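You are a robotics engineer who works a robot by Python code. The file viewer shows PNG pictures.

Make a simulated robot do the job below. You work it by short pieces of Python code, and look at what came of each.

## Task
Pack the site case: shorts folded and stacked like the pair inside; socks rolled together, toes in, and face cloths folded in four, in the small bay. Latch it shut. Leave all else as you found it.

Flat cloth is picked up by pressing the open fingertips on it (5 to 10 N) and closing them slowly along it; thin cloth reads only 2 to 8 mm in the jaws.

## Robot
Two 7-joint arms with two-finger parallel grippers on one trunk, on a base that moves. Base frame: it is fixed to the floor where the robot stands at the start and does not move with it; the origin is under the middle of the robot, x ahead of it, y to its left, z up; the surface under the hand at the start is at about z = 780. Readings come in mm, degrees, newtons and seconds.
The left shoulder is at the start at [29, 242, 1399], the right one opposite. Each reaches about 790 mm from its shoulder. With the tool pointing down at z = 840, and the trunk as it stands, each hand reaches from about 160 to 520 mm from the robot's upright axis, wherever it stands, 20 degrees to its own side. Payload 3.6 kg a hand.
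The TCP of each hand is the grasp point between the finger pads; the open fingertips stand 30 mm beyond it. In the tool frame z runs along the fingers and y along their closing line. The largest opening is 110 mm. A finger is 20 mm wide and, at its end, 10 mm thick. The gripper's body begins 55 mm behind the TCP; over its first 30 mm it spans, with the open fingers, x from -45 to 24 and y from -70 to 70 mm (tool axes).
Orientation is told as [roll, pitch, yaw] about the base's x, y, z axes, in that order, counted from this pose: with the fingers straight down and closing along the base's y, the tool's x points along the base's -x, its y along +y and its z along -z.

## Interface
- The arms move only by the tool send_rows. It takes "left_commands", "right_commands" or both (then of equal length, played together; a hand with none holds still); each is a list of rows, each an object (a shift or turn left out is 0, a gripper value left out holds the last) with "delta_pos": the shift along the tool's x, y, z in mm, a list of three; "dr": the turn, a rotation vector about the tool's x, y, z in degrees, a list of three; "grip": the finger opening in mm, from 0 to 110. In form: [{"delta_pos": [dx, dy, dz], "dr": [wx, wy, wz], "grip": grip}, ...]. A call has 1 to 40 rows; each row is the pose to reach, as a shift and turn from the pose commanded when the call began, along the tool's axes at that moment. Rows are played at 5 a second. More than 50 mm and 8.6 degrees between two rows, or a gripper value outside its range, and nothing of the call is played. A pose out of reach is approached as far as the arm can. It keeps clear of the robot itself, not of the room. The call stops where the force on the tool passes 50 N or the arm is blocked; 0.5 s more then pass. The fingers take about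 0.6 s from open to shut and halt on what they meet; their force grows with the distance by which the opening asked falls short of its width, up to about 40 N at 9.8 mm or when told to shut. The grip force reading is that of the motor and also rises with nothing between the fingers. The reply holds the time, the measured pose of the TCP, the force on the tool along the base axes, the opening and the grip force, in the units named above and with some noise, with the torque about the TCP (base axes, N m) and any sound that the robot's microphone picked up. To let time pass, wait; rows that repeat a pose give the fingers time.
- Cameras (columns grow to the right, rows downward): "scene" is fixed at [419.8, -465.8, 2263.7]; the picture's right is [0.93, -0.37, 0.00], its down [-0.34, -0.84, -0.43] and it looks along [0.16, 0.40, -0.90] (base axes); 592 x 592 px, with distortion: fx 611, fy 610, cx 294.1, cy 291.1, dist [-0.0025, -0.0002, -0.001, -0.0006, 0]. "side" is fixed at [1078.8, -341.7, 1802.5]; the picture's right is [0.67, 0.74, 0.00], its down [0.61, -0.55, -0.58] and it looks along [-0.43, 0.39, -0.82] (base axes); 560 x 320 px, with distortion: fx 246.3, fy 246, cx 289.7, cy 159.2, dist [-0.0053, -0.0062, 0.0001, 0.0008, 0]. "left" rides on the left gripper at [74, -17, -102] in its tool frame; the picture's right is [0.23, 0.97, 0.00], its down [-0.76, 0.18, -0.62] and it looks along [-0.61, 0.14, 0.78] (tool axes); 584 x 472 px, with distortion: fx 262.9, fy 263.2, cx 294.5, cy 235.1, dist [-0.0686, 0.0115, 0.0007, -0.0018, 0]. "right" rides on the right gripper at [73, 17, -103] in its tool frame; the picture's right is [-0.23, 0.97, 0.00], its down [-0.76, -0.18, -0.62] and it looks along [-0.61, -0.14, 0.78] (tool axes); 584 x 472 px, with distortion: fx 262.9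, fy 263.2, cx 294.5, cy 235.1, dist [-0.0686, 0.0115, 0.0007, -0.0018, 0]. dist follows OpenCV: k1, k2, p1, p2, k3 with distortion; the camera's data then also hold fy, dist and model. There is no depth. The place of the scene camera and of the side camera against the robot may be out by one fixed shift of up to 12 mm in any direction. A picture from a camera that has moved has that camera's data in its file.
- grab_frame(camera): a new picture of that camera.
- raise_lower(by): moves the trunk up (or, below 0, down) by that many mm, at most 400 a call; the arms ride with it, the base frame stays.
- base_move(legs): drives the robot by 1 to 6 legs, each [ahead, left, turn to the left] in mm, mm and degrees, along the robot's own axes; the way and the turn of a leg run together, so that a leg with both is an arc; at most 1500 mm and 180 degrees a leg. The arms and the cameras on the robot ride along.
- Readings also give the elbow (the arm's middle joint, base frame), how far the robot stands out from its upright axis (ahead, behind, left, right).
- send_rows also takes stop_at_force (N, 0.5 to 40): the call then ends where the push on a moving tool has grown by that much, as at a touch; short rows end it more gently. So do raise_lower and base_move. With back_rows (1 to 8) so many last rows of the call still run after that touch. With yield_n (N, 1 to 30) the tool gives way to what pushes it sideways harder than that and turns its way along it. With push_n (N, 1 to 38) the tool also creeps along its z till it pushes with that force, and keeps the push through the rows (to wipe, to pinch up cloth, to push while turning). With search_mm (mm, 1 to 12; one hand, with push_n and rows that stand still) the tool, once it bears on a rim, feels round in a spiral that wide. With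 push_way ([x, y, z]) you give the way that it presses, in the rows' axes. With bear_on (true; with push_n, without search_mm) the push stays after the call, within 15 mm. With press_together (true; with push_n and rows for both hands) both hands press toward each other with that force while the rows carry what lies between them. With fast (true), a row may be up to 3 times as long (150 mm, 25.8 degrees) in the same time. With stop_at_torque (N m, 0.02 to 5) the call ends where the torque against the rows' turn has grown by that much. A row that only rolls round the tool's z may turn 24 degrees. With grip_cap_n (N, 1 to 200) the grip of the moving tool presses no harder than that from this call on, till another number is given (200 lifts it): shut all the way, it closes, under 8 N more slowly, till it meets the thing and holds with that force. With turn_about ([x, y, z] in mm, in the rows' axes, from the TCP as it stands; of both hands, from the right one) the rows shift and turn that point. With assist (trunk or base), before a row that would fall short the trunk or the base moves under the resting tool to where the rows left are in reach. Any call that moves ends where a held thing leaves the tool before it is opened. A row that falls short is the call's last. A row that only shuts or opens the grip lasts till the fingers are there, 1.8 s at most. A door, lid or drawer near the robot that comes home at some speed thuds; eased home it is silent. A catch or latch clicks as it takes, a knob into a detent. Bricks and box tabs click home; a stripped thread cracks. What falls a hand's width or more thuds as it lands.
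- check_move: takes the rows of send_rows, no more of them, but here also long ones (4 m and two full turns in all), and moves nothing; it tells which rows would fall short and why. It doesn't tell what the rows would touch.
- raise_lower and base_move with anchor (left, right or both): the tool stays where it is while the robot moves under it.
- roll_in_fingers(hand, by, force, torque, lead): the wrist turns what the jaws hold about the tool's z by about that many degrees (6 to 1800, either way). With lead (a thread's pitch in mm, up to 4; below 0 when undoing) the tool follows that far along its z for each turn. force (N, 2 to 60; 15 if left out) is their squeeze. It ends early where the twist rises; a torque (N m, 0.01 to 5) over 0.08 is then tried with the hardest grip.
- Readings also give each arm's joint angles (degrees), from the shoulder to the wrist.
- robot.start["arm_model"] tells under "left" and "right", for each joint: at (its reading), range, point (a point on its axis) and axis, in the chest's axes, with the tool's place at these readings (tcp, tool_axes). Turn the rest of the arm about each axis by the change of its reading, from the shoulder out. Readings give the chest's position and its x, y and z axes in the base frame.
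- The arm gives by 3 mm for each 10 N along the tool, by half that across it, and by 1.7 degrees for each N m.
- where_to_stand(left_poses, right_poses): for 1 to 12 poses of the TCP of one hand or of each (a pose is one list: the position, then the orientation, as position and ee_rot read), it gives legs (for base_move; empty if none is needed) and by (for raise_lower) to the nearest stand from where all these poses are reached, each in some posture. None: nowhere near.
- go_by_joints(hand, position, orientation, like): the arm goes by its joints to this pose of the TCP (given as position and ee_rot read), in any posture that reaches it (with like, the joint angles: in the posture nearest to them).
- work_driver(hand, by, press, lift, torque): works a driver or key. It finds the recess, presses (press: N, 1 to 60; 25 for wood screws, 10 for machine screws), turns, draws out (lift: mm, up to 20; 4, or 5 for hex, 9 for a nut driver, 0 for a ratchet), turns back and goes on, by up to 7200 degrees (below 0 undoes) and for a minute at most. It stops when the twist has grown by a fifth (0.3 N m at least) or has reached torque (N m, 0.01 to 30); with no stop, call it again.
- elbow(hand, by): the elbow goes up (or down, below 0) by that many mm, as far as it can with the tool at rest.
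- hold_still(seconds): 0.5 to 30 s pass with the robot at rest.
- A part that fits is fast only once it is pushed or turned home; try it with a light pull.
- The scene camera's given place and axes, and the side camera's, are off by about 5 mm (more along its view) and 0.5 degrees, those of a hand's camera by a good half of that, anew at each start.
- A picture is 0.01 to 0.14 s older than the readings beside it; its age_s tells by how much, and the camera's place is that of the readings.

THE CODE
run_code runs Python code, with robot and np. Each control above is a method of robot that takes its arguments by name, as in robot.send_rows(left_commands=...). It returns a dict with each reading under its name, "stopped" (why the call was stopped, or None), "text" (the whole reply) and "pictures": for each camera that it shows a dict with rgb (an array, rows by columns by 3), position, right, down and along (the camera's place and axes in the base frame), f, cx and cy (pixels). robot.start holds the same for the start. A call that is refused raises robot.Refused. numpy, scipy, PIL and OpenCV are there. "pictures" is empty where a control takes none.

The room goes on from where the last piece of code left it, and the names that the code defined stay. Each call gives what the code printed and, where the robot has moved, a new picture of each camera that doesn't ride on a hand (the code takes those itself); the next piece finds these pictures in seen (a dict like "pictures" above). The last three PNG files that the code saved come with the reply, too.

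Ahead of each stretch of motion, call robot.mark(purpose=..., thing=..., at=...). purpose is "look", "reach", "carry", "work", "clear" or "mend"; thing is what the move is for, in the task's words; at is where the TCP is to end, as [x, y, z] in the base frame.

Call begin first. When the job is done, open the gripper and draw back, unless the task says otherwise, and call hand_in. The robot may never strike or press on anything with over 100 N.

Request:
begin()

```text
The code runs in /workdir/runs/start0.
t: 0.0
left_position: [346.7, 1.7, 1050.2]
left_ee_rot: [-0.3, 0.4, -0.1]
left_contact_force: [0.0, 0.0, 0.0]
left_torque: [0.0, 0.0, 0.0]
left_finger_gap: 109.8
left_finger_force: 0.0
left_joint angles: [60.3, 13.7, -84.7, 100.5, 97.4, -113.2, 121.7]
left_elbow: [295.0, 287.0, 1241.0]
right_position: [355.8, -317.6, 1008.7]
right_ee_rot: [-0.3, -0.2, -0.1]
right_contact_force: [0.0, 0.0, 0.0]
right_torque: [0.0, 0.0, 0.0]
right_finger_gap: 109.8
right_finger_force: 0.0
right_joint angles: [6.2, 22.3, -3.1, 110.7, 144.2, 147.6, 131.4]
right_elbow: [82.1, -359.1, 1113.0]
trunk travel left (down, up): [-512.0, 251.0]
robot x, y, heading: [1.2, -0.2, -0.1]
stands out: [410.0, 270.0, 340.0, 420.0]
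chest position: [9.0, 0.0, 1399.0]
chest axes: [[0.9997, 0.0, -0.0243], [0.0, 1.0, 0.0001], [0.0243, -0.0001, 0.9997]]
at 0 s; pictures: scene, side
```

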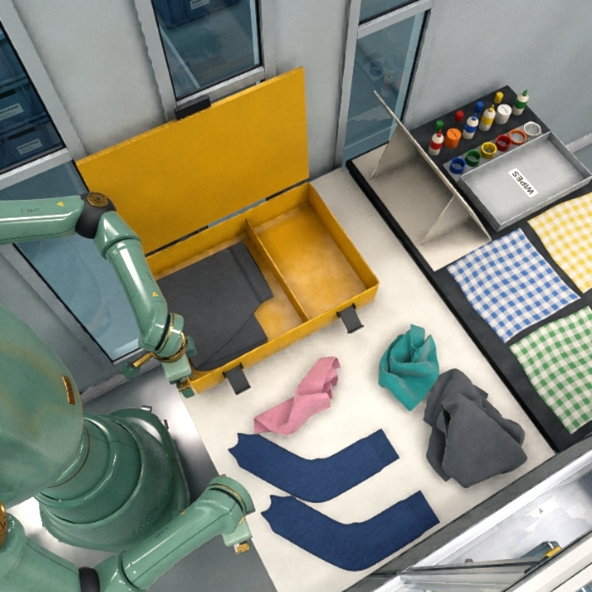

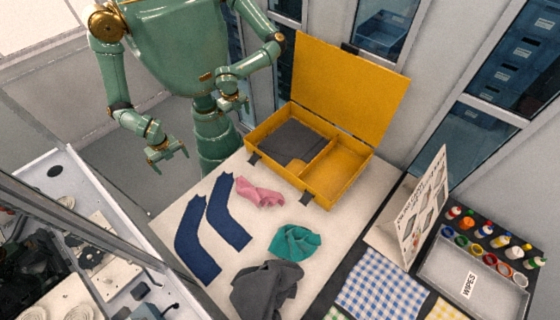

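```python
import numpy as np, cv2
from PIL import Image
print(robot.start.keys())
for k,v in robot.start['pictures'].items():
    print(k,{a:(b if a!='rgb' else b.shape) for a,b in v.items()})
print(robot.start['arm_model'])
P={}
for c in ['scene','side','left','right']:
    r=robot.grab_frame(camera=c)
    P[c]=r['pictures'][c]
    print(c,{a:(b if a!='rgb' else b.shape) for a,b in P[c].items()})
def save(im,name,s=1,box=None):
    im=Image.fromarray(np.asarray(im).astype(np.uint8))
    if box: im=im.crop(box)
    if s!=1: im=im.resize((int(im.width*s),int(im.height*s)),Image.BICUBIC)
    im.save(name)
save(P['scene']['rgb'],'scene.png',2)
save(P['left']['rgb'],'left.png',2)
save(P['right']['rgb'],'right.png',2)
```

```text
dict_keys(['stopped', 'text', 't', 'left_position', 'left_ee_rot', 'left_contact_force', 'left_torque', 'left_finger_gap', 'left_finger_force', 'left_joint angles', 'left_elbow', 'right_position', 'right_ee_rot', 'right_contact_force', 'right_torque', 'right_finger_gap', 'right_finger_force', 'right_joint angles', 'right_elbow', 'trunk travel left (down, up)', 'robot x, y, heading', 'stands out', 'chest position', 'chest axes', 'pictures', 'arm_model'])
scene {'position': array([ 419.8, -465.8, 2263.7]), 'right': array([ 0.9286, -0.3711,  0.    ]), 'down': array([-0.3357, -0.8399, -0.4265]), 'along': array([ 0.1583,  0.3961, -0.9045]), 'f': 611.0, 'cx': 294.1, 'cy': 291.1, 'fy': 610.0, 'dist': array([-0.0025, -0.0002, -0.001 , -0.0006,  0.    ]), 'model': 'radial', 'age_s': 0.127, 'rgb': (592, 592, 3)}
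right {'position': array([ 281.9, -299.9, 1111.4]), 'right': array([ 0.2297,  0.9732, -0.0055]), 'down': array([ 0.7598, -0.1758,  0.6259]), 'along': array([ 0.6082, -0.148 , -0.7799]), 'f': 262.9, 'cx': 294.5, 'cy': 235.1, 'fy': 263.2, 'dist': array([-0.0686,  0.0115,  0.0007, -0.0018,  0.    ]), 'model': 'radial', 'age_s': 0.115, 'rgb': (472, 584, 3)}
left {'position': array([ 273.2,  -15.2, 1153.2]), 'right': array([-0.2244,  0.9745, -0.0039]), 'down': array([0.7666, 0.179 , 0.6166]), 'along': array([ 0.6016,  0.1353, -0.7872]), 'f': 262.9, 'cx': 294.5, 'cy': 235.1, 'fy': 263.2, 'dist': array([-0.0686,  0.0115,  0.0007, -0.0018,  0.    ]), 'model': 'radial', 'age_s': 0.122, 'rgb': (472, 584, 3)}
side {'position': array([1078.8, -341.7, 1802.5]), 'right': array([0.6688, 0.7435, 0.    ]), 'down': array([ 0.6072, -0.5462, -0.5771]), 'along': array([-0.429 ,  0.3859, -0.8167]), 'f': 246.3, 'cx': 289.7, 'cy': 159.2, 'fy': 246.0, 'dist': array([-0.0053, -0.0062,  0.0001,  0.0008,  0.    ]), 'model': 'radial', 'age_s': 0.121, 'rgb': (320, 560, 3)}
{'left': {'at': [60.28, 13.69, -84.72, 100.52, 97.44, -113.2, 121.72], 'range': [[-66.0, 170.0], [-23.0, 147.0], [-147.0, 147.0], [2.0, 144.0], [-164.0, 164.0], [-164.0, 164.0], [-172.0, 172.0]], 'point': [[19.5, 173.8, 0.2], [19.5, 241.8, 0.2], [98.5, 264.0, -44.8], [290.1, 287.5, -151.0], [324.1, 197.5, -160.3], [342.1, 2.7, -150.1], [343.1, 2.4, -205.1]], 'axis': [[0.0, -1.0, 0.0001], [0.4954, 0.0001, 0.8687], [-0.844, -0.2367, 0.4814], [-0.4744, -0.0894, -0.8758], [-0.092, 0.9944, -0.0517], [-0.7445, 0.4593, 0.4845], [-0.0182, 0.0049, 0.9998]], 'slides': [False, False, False, False, False, False, False], 'tcp': [345.6, 1.8, -340.1], 'tool_axes': [[-0.9998, 0.0021, -0.0182], [0.0022, 1.0, -0.0049], [0.0182, -0.0049, -0.9998]]},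 'right': {'at': [6.19, 22.28, -3.09, 110.66, 144.23, 147.59, 131.4], 'range': [[-66.0, 170.0], [-23.0, 147.0], [-147.0, 147.0], [2.0, 144.0], [-164.0, 164.0], [-164.0, 164.0], [-172.0, 172.0]], 'point': [[19.5, -173.6, 0.3], [19.5, -241.6, 0.3], [28.9, -277.1, -85.8], [79.7, -358.5, -284.2], [175.2, -351.7, -270.9], [350.6, -316.3, -191.3], [352.1, -316.6, -246.2]], 'axis': [[0.0, -1.0, 0.0001], [-0.9941, 0.0, -0.1081], [0.1001, -0.3793, -0.9199], [0.0126, -0.924, 0.3823], [0.8956, 0.1805, 0.4066], [0.6642, 0.5688, -0.4852], [0.0274, -0.0054, -0.9996]], 'slides': [False, False, False, False, False, False, False], 'tcp': [355.9, -317.3, -381.2], 'tool_axes': [[-0.9996, 0.0019, -0.0274], [0.002, 1.0, -0.0053], [0.0274, -0.0054, -0.9996]]}}
scene {'position': array([ 419.8, -465.8, 2263.7]), 'right': array([ 0.9286, -0.3711,  0.    ]), 'down': array([-0.3357, -0.8399, -0.4265]), 'along': array([ 0.1583,  0.3961, -0.9045]), 'f': 611.0, 'cx': 294.1, 'cy': 291.1, 'fy': 610.0, 'dist': array([-0.0025, -0.0002, -0.001 , -0.0006,  0.    ]), 'model': 'radial', 'age_s': 0.127, 'rgb': (592, 592, 3)}
side {'position': array([1078.8, -341.7, 1802.5]), 'right': array([0.6688, 0.7435, 0.    ]), 'down': array([ 0.6072, -0.5462, -0.5771]), 'along': array([-0.429 ,  0.3859, -0.8167]), 'f': 246.3, 'cx': 289.7, 'cy': 159.2, 'fy': 246.0, 'dist': array([-0.0053, -0.0062,  0.0001,  0.0008,  0.    ]), 'model': 'radial', 'age_s': 0.121, 'rgb': (320, 560, 3)}
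left {'position': array([ 273.2,  -15.2, 1153.2]), 'right': array([-0.2244,  0.9745, -0.0039]), 'down': array([0.7666, 0.179 , 0.6166]), 'along': array([ 0.6016,  0.1353, -0.7872]), 'f': 262.9, 'cx': 294.5, 'cy': 235.1, 'fy': 263.2, 'dist': array([-0.0686,  0.0115,  0.0007, -0.0018,  0.    ]), 'model': 'radial', 'age_s': 0.122, 'rgb': (472, 584, 3)}
right {'position': array([ 281.9, -299.9, 1111.4]), 'right': array([ 0.2297,  0.9732, -0.0055]), 'down': array([ 0.7598, -0.1758,  0.6259]), 'along': array([ 0.6082, -0.148 , -0.7799]), 'f': 262.9, 'cx': 294.5, 'cy': 235.1, 'fy': 263.2, 'dist': array([-0.0686,  0.0115,  0.0007, -0.0018,  0.    ]), 'model': 'radial', 'age_s': 0.115, 'rgb': (472, 584, 3)}
at 0 s; pictures: scene.png, left.png, right.png
```

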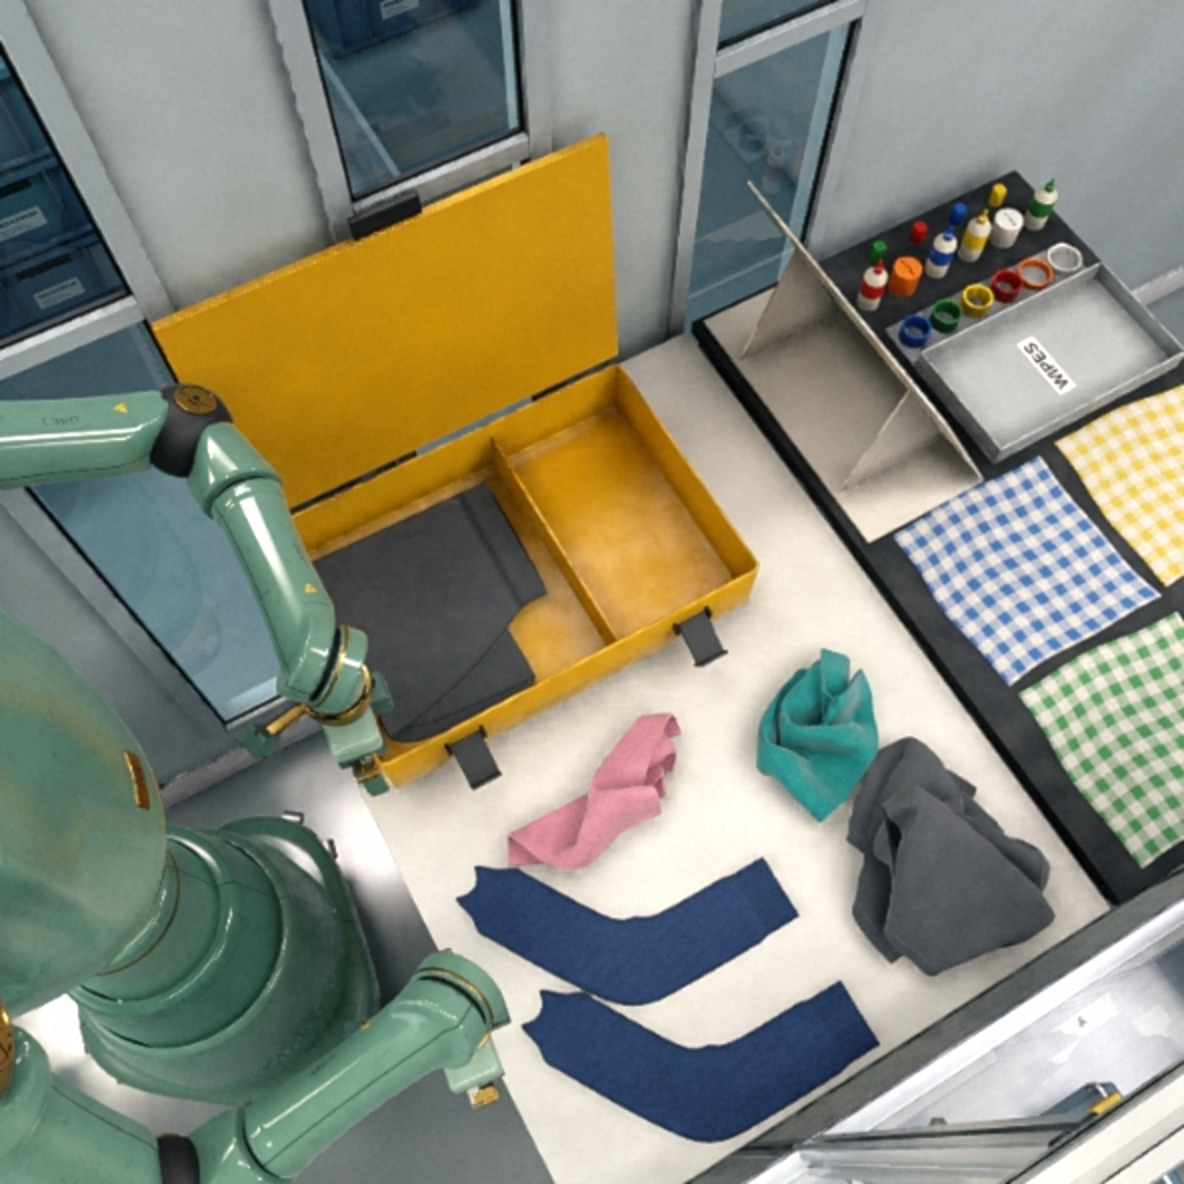

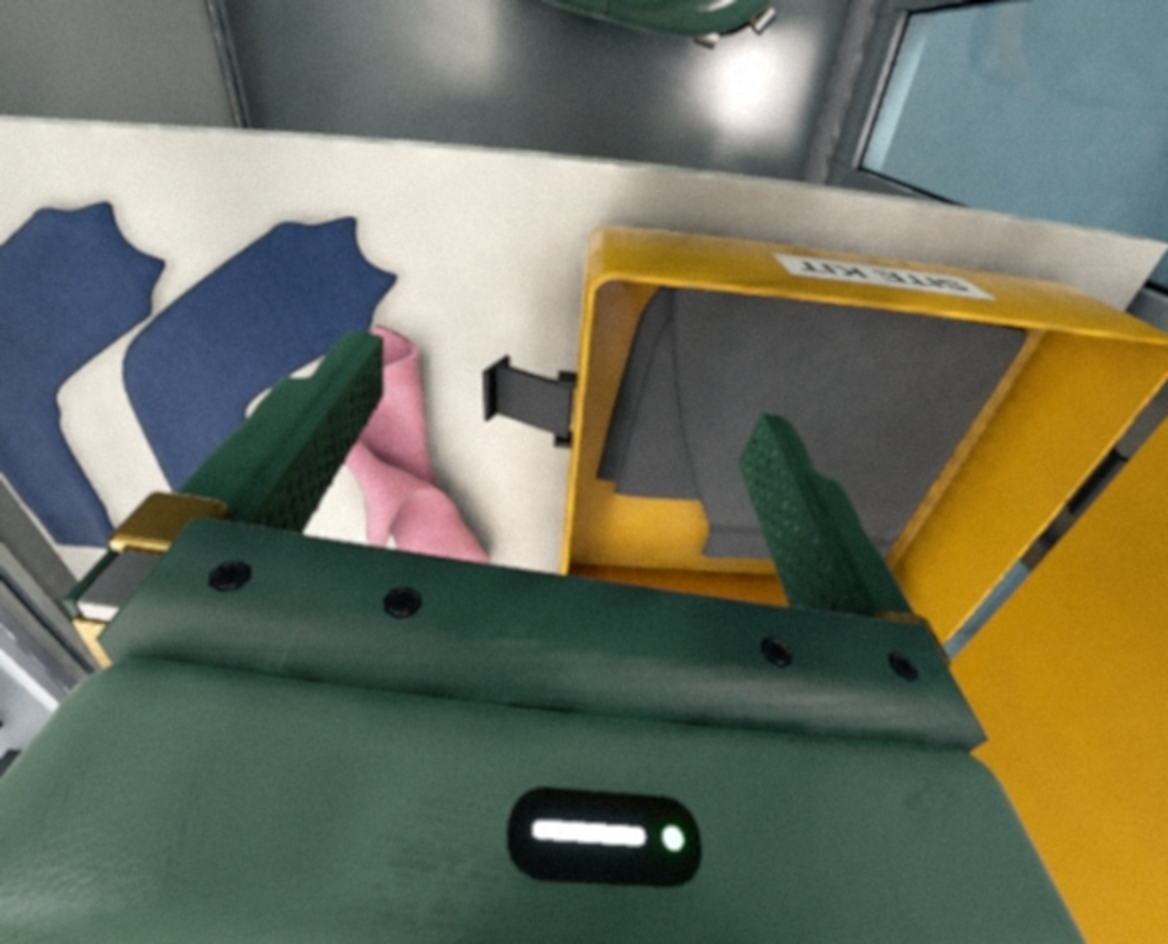

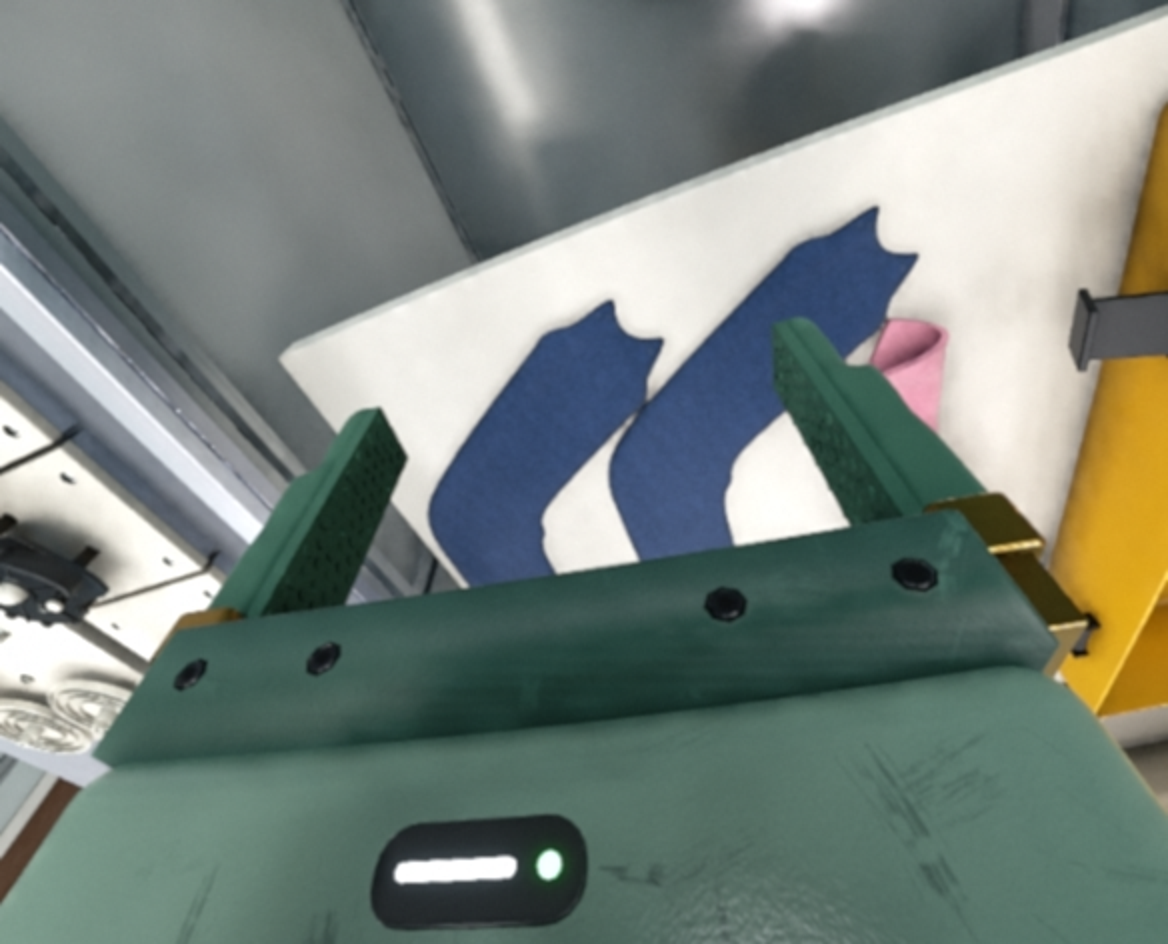

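```python
def proj(p,X):
    X=np.asarray(X,float); d=X-p['position']
    x=d@p['right']; y=d@p['down']; z=d@p['along']
    x=x/z; y=y/z
    k1,k2,p1,p2,k3=p['dist']
    r2=x*x+y*y; rad=1+k1*r2+k2*r2*r2+k3*r2**3
    xd=x*rad+2*p1*x*y+p2*(r2+2*x*x); yd=y*rad+p1*(r2+2*y*y)+2*p2*x*y
    return np.stack([p['f']*xd+p['cx'],p['fy']*yd+p['cy']],-1)
def ray(p,u,v):
    K=np.array([[p['f'],0,p['cx']],[0,p['fy'],p['cy']],[0,0,1.]])
    q=cv2.undistortPoints(np.array([[[u,v]]],float),K,np.array(p['dist'],float))[0,0]
    d=q[0]*p['right']+q[1]*p['down']+p['along']
    return d/np.linalg.norm(d)
def onz(p,u,v,z=780):
    d=ray(p,u,v); t=(z-p['position'][2])/d[2]
    return p['position']+t*d
def tri(*obs):
    A=np.zeros((3,3));b=np.zeros(3)
    for p,u,v in obs:
        d=ray(p,u,v);M=np.eye(3)-np.outer(d,d);A+=M;b+=M@p['position']
    X=np.linalg.solve(A,b)
    return X,[np.round(proj(p,X)-[u,v],1) for p,u,v in obs]
def top(p,name=None,z=780,xr=(200,1100),yr=(-650,500),s=1.0,grid=50,marks=()):
    # picture: up=+x, left=+y
    xs=np.arange(xr[1],xr[0],-1/s); ys=np.arange(yr[1],yr[0],-1/s)
    XX,YY=np.meshgrid(xs,ys,indexing='ij')
    W=np.stack([XX,YY,np.full_like(XX,z)],-1)
    uv=proj(p,W).astype(np.float32)
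    bad=((W-p['position'])@p['along']<=0)
    d=W-p['position']; r2=((d@p['right'])**2+(d@p['down'])**2)/(d@p['along'])**2
    uv[bad|(r2>3.0)]=-100
    im=cv2.remap(np.ascontiguousarray(p['rgb']),uv[...,0],uv[...,1],cv2.INTER_CUBIC)
    if grid:
        ov=im.copy()
        for x in range(int(np.ceil(xr[0]/grid)*grid),int(xr[1]),grid):
            r=int(round((xr[1]-x)*s)); cv2.line(ov,(0,r),(im.shape[1],r),(255,0,0) if x%100==0 else (0,200,255),1)
        for y in range(int(np.ceil(yr[0]/grid)*grid),int(yr[1]),grid):
            c=int(round((yr[1]-y)*s)); cv2.line(ov,(c,0),(c,im.shape[0]),(255,0,0) if y%100==0 else (0,200,255),1)
        im=cv2.addWeighted(im,0.72,ov,0.28,0)
        for x in range(int(np.ceil(xr[0]/grid)*grid),int(xr[1]),grid):
            r=int(round((xr[1]-x)*s))
            if x%100==0 or s>1.5: cv2.putText(im,str(x),(2,r-2),cv2.FONT_HERSHEY_SIMPLEX,0.45,(255,0,0),1,cv2.LINE_AA)
        for y in range(int(np.ceil(yr[0]/grid)*grid),int(yr[1]),grid):
            c=int(round((yr[1]-y)*s))
            if y%100==0 or s>1.5: cv2.putText(im,str(y),(c+2,14),cv2.FONT_HERSHEY_SIMPLEX,0.45,(255,0,0),1,cv2.LINE_AA)
    for m in marks:
        cv2.circle(im,(int(round((yr[1]-m[1])*s)),int(round((xr[1]-m[0])*s))),4,(0,255,0),-1)
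    if name: Image.fromarray(im).save(name)
    return im
top(P['scene'],'t_scene.png',s=1.1)
top(P['side'],'t_side.png',s=1.1)
save(P['side']['rgb'],'side.png',4,(130,20,460,320))
```

```text
at 0 s; pictures: t_scene.png, t_side.png, side.png
```

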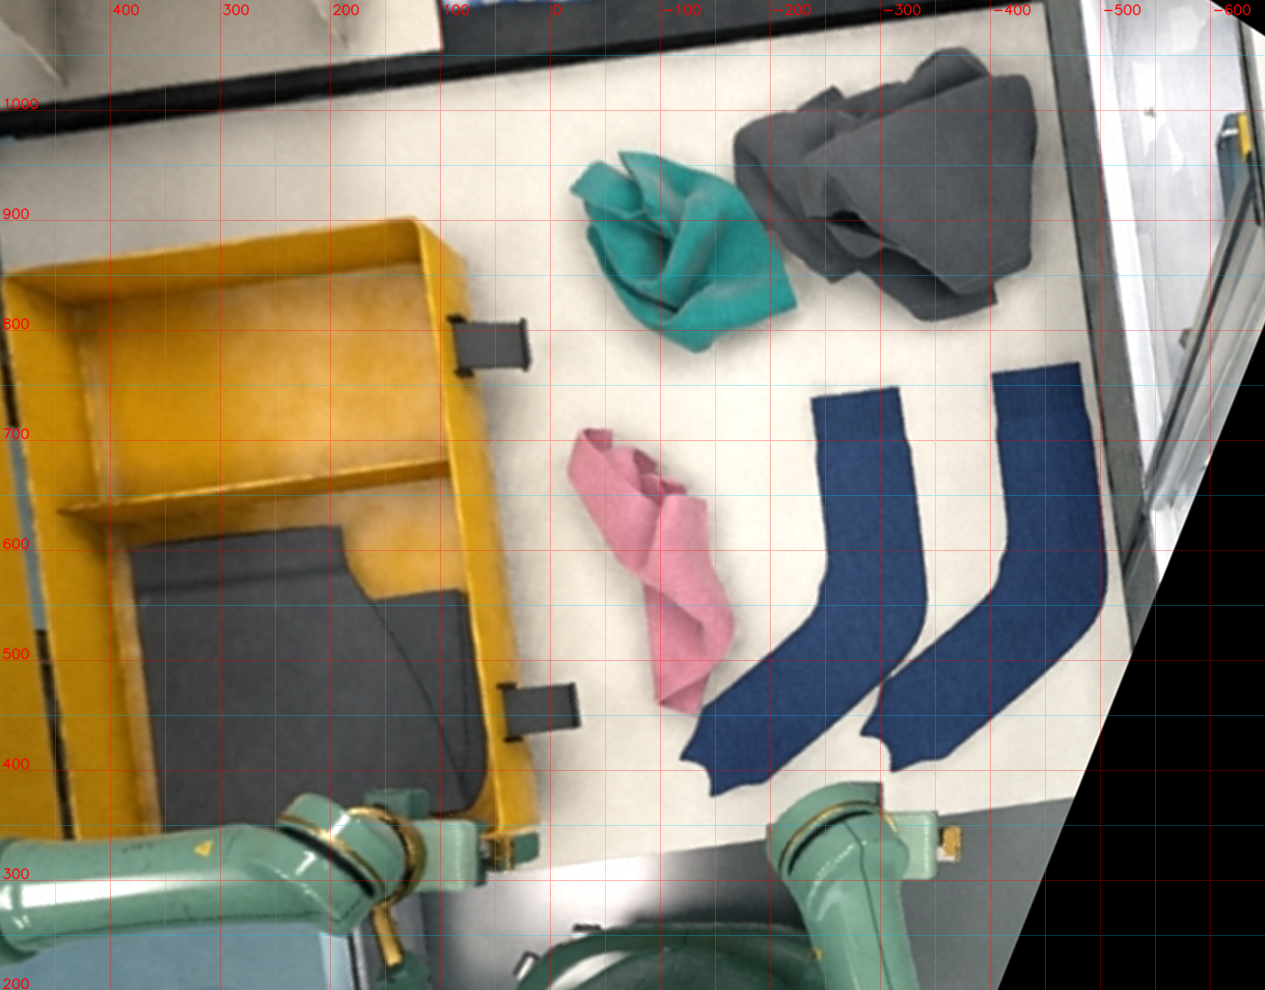

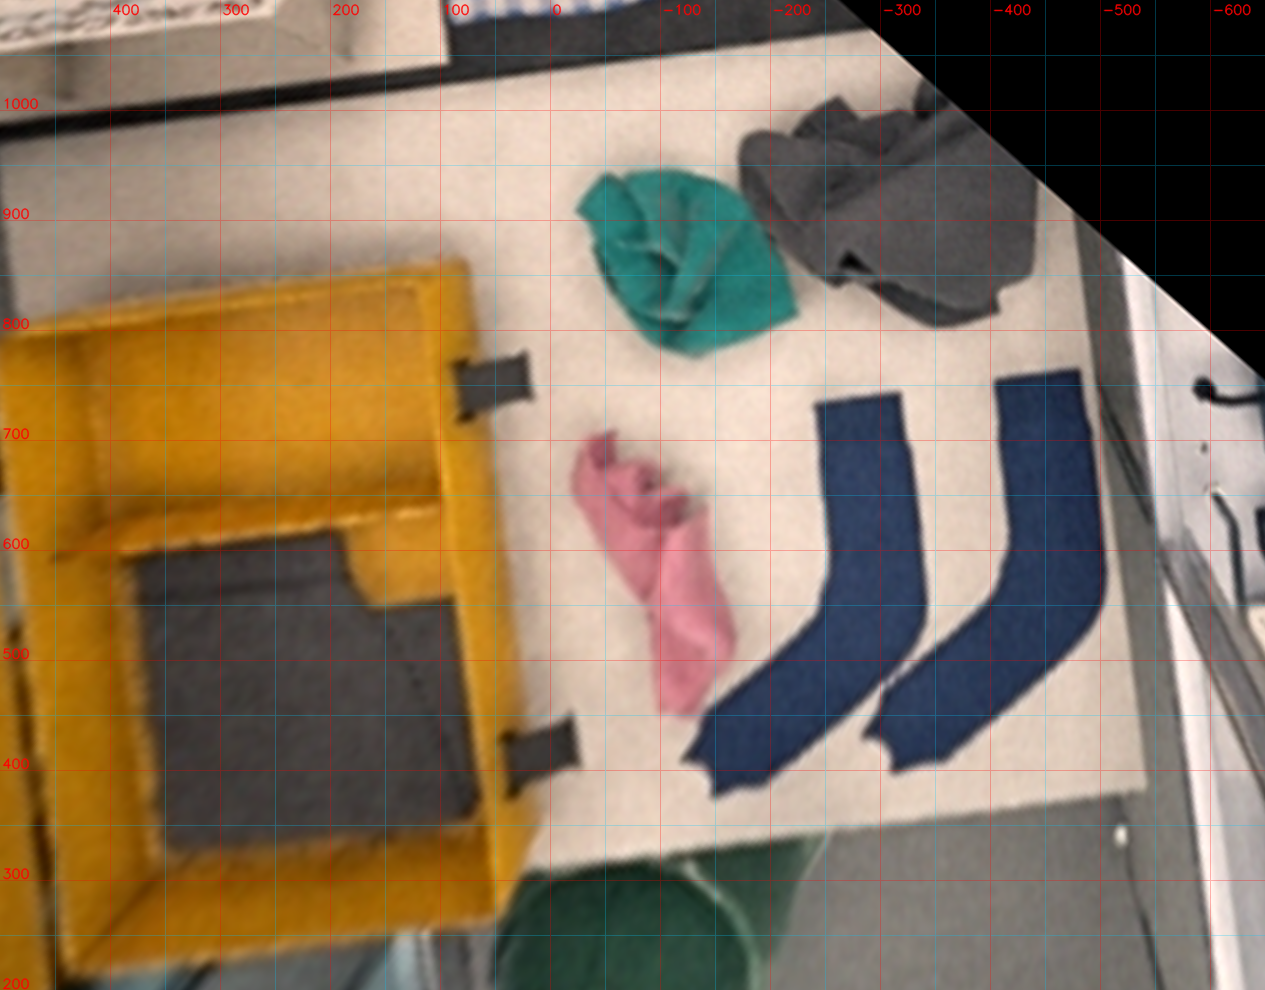

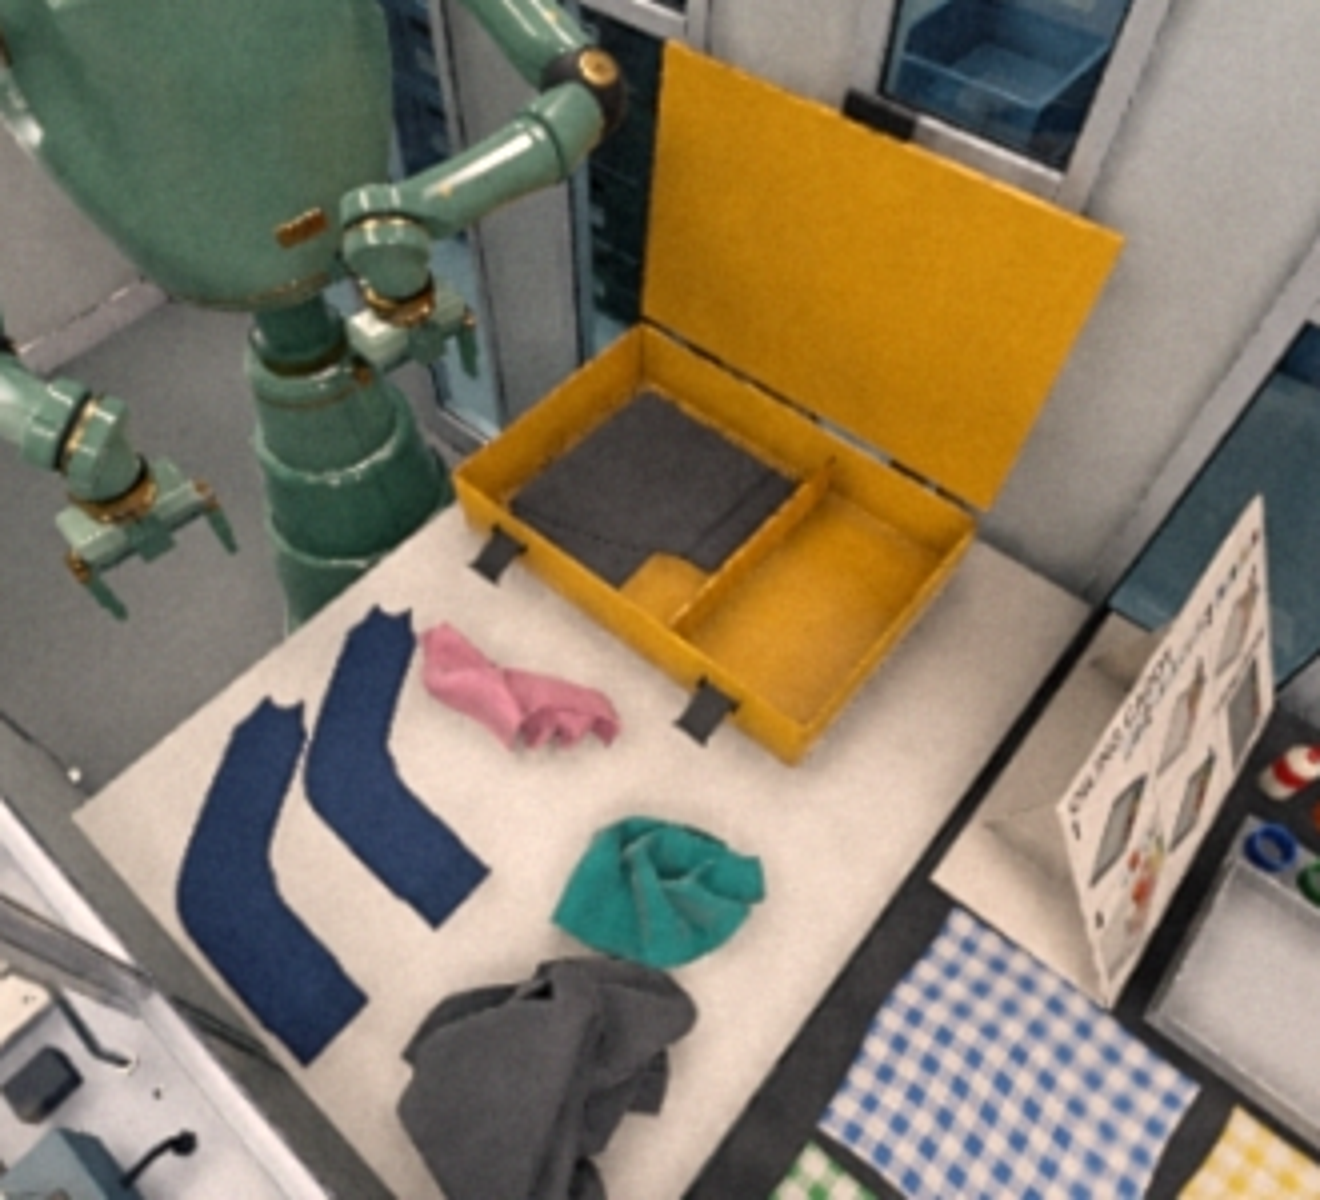

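```python
sc,sd,lf,rt=P['scene'],P['side'],P['left'],P['right']
def S(u,v): return (sc,u/2-0.25,v/2-0.25)
def D(u,v): return (sd,130+u/4-0.375,20+v/4-0.375)
def L(u,v): return (lf,u/2-0.25,v/2-0.25)
def Rr(u,v): return (rt,u/2-0.25,v/2-0.25)
for n,o in {'far front top':(S(757,567),D(803,730)),'far back top':(S(620,366),D(977,520)),'near front top':(D(455,473),L(592,283)),
 'lid far top':(S(605,135),D(1123,237)),'lid near top':(S(152,323),D(667,42)),'div front top':(S(613,641),D(675,627)),'div back top':(S(493,439),D(832,458)),
 'sock1 toe a':(S(458,900),D(411,610),L(397,276),Rr(918,256)),'sock1 toe b':(S(476,866),D(377,605)),'sock1 toe b2':(L(353,217),Rr(877,207)),
 'sock1 cuff':(S(763,858),D(489,873)),'sock2 cuff':(S(879,1043),D(305,1064)),'table corner':(D(75,820),Rr(280,358)),
 'latch1 tip':(S(487,781),D(483,572)),'latch2 tip':(S(711,659),D(692,733)),'handle':(S(385,208),D(882,105))}.items():
    X,e=tri(*o); print(n,X.round(0),e)
for pos in [[500,-300,810],[700,-300,810],[800,-300,810],[900,-300,830],[950,-350,830],[1030,-400,810]]:
    r=robot.where_to_stand(right_poses=[pos+[0,0,0]]); print(pos,r['text'])
for pos in [[500,0,810],[700,250,810],[850,-100,810],[560,480,1250]]:
    r=robot.where_to_stand(left_poses=[pos+[0,0,0]]); print(pos,r['text'])
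save(sc['rgb'],'a.png',6,(140,210,330,400))
save(sc['rgb'],'b.png',6,(360,310,540,500))
save(lf['rgb'],'c.png',4,(230,90,584,330))
```

```text
far front top [865.  77. 882.] [array([0.4, 1.4]), array([ 0.7, -0.6])]
far back top [821. 422. 887.] [array([0. , 0.5]), array([ 0.3, -0.2])]
near front top [357.   5. 892.] [array([-0.2,  0.1]), array([0.9, 0.6])]
lid far top [ 816.  477. 1251.] [array([-0.1,  1. ]), array([ 0.6, -0.4])]
lid near top [ 292.  409. 1251.] [array([0.2, 2. ]), array([ 0.7, -0.7])]
div front top [669.  77. 834.] [array([-0.4, -1.4]), array([-0.6,  0.5])]
div back top [626. 397. 851.] [array([0.1, 1. ]), array([ 0.4, -0.3])]
sock1 toe a [ 406. -130.  785.] [array([  7.9, -12.1]), array([-2.6, -0.2]), array([-5.7, -8.9]), array([-2.2, -8.7])]
sock1 toe b [ 413. -144.  836.] [array([2.2, 5.1]), array([ 2. , -1.9])]
sock1 toe b2 [ 383. -152.  783.] [array([-0., -0.]), array([-0. ,  0.1])]
sock1 cuff [ 737. -242.  789.] [array([0.4, 0.7]), array([ 0.3, -0.4])]
sock2 cuff [ 767. -478.  795.] [array([-0.3, -0.5]), array([-0.2,  0.3])]
table corner [ 391. -543.  785.] [array([-1.2,  0. ]), array([3.7, 0. ])]
latch1 tip [459. -38. 832.] [array([-0.2, -0.5]), array([-0.2,  0.2])]
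latch2 tip [775.   7. 827.] [array([0. , 0.1]), array([ 0., -0.])]
handle [ 556.  447. 1275.] [array([0. , 0.6]), array([ 0.3, -0.3])]
[500, -300, 810] legs: []
by: -200.0
[700, -300, 810] legs: [[75.0, -75.0, 0.0]]
by: -400.0
[800, -300, 810] legs: [[225.0, -75.0, 0.0], [0.0, 0.0, 15.0]]
by: -200.0
[900, -300, 830] legs: [[225.0, -225.0, 0.0], [0.0, 0.0, 30.0]]
by: -300.0
[950, -350, 830] legs: [[225.0, -225.0, 0.0], [0.0, 0.0, 60.0]]
by: -300.0
[1030, -400, 810] legs: [[225.0, -300.0, 0.0], [0.0, 0.0, 60.0]]
by: -300.0
[500, 0, 810] legs: []
by: -300.0
[700, 250, 810] legs: [[75.0, -75.0, 0.0]]
by: -400.0
[850, -100, 810] legs: [[225.0, -225.0, 0.0], [0.0, 0.0, -15.0]]
by: -300.0
[560, 480, 1250] legs: [[75.0, 75.0, 0.0]]
by: 0.0
at 0 s; pictures: scene, side, a.png, b.png, c.png
```

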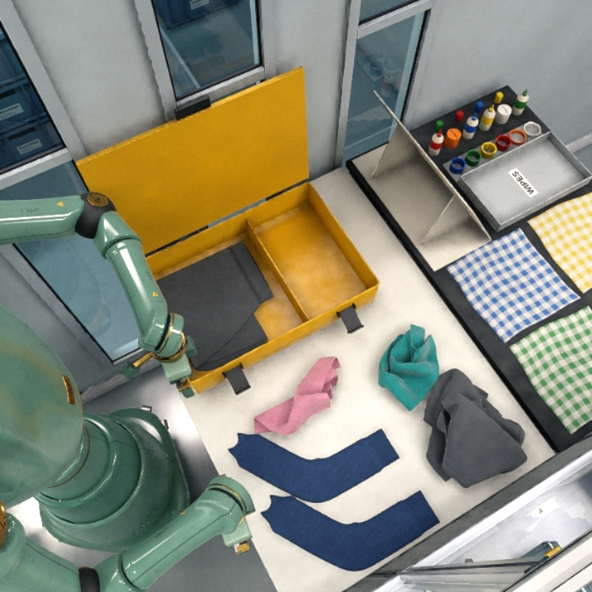

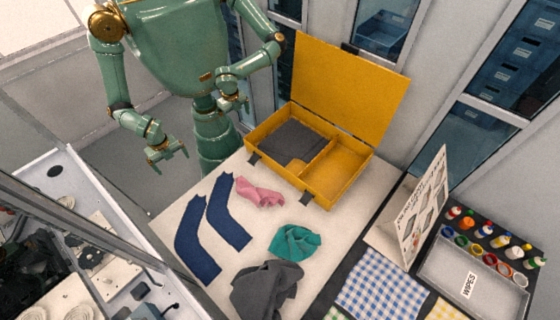

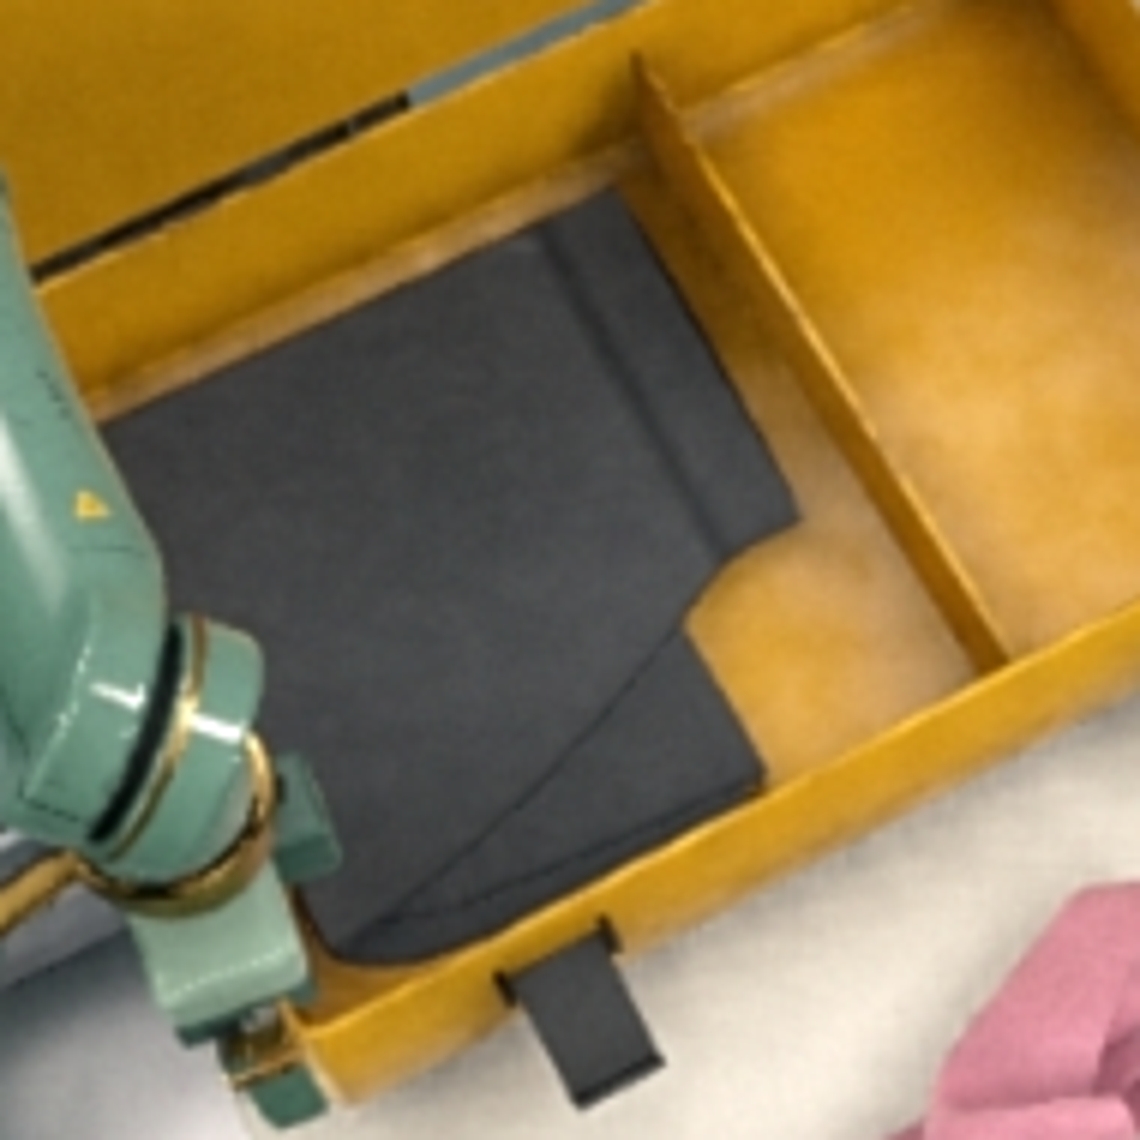

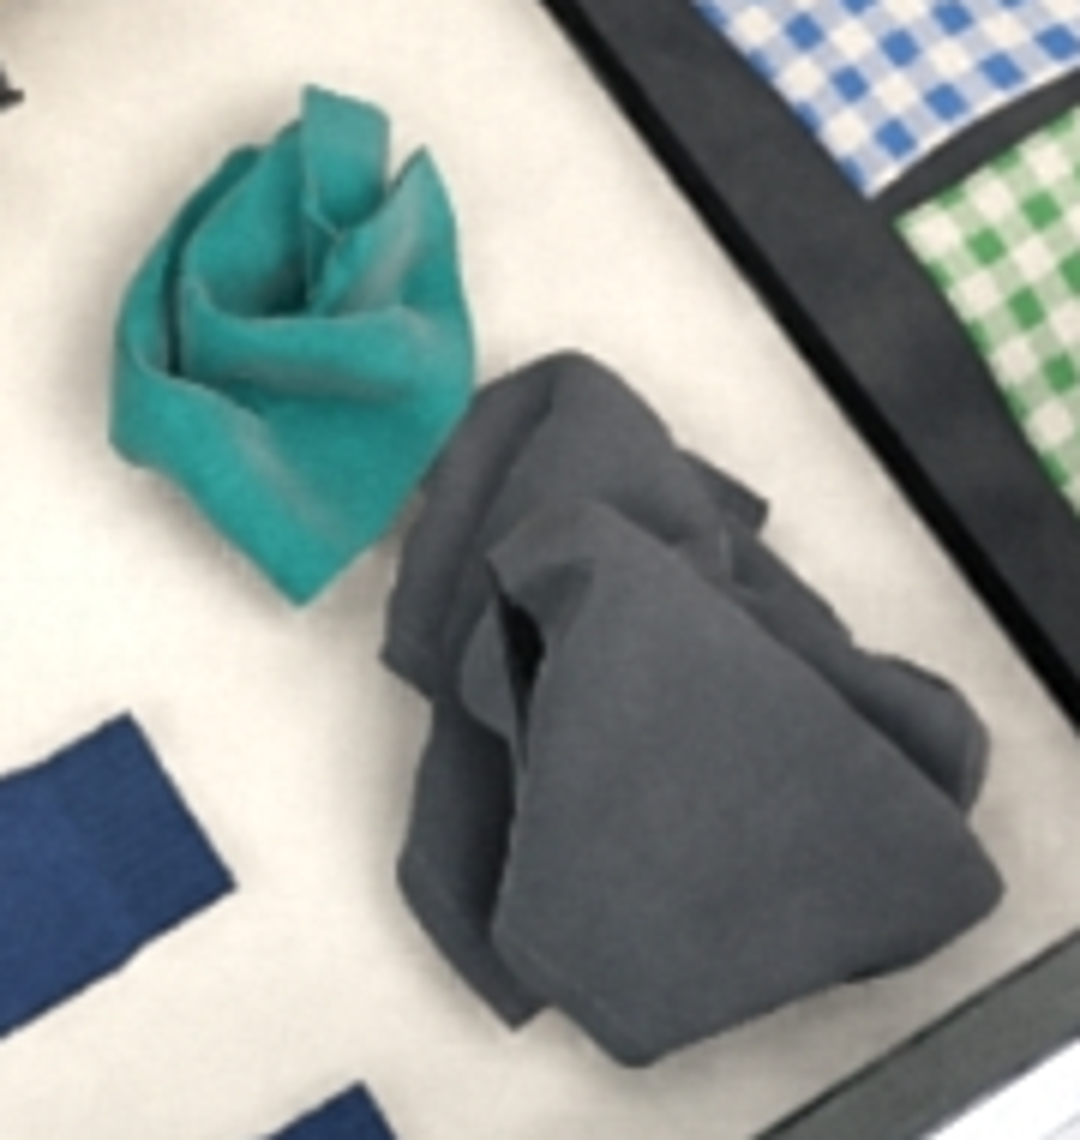

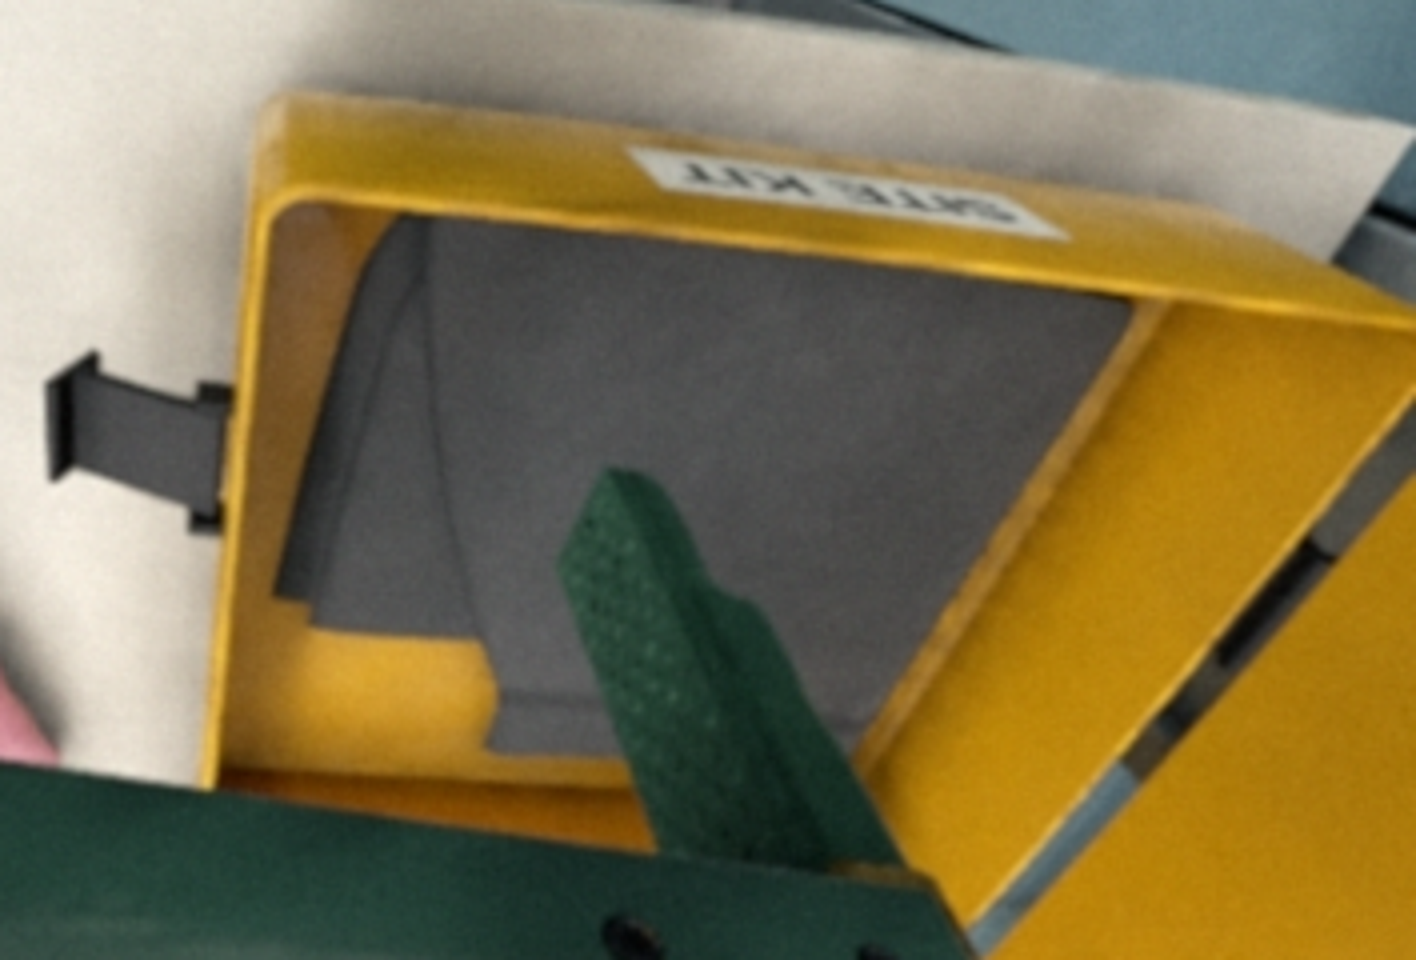

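```python
save(sd['rgb'],'a.png',4,(0,0,300,320))
save(sc['rgb'],'b.png',4,(280,400,592,592))
top(rt,'c.png',z=780,xr=(0,900),yr=(-1100,100),s=1.0)
```

```text
at 0 s; pictures: a.png, b.png, c.png
```

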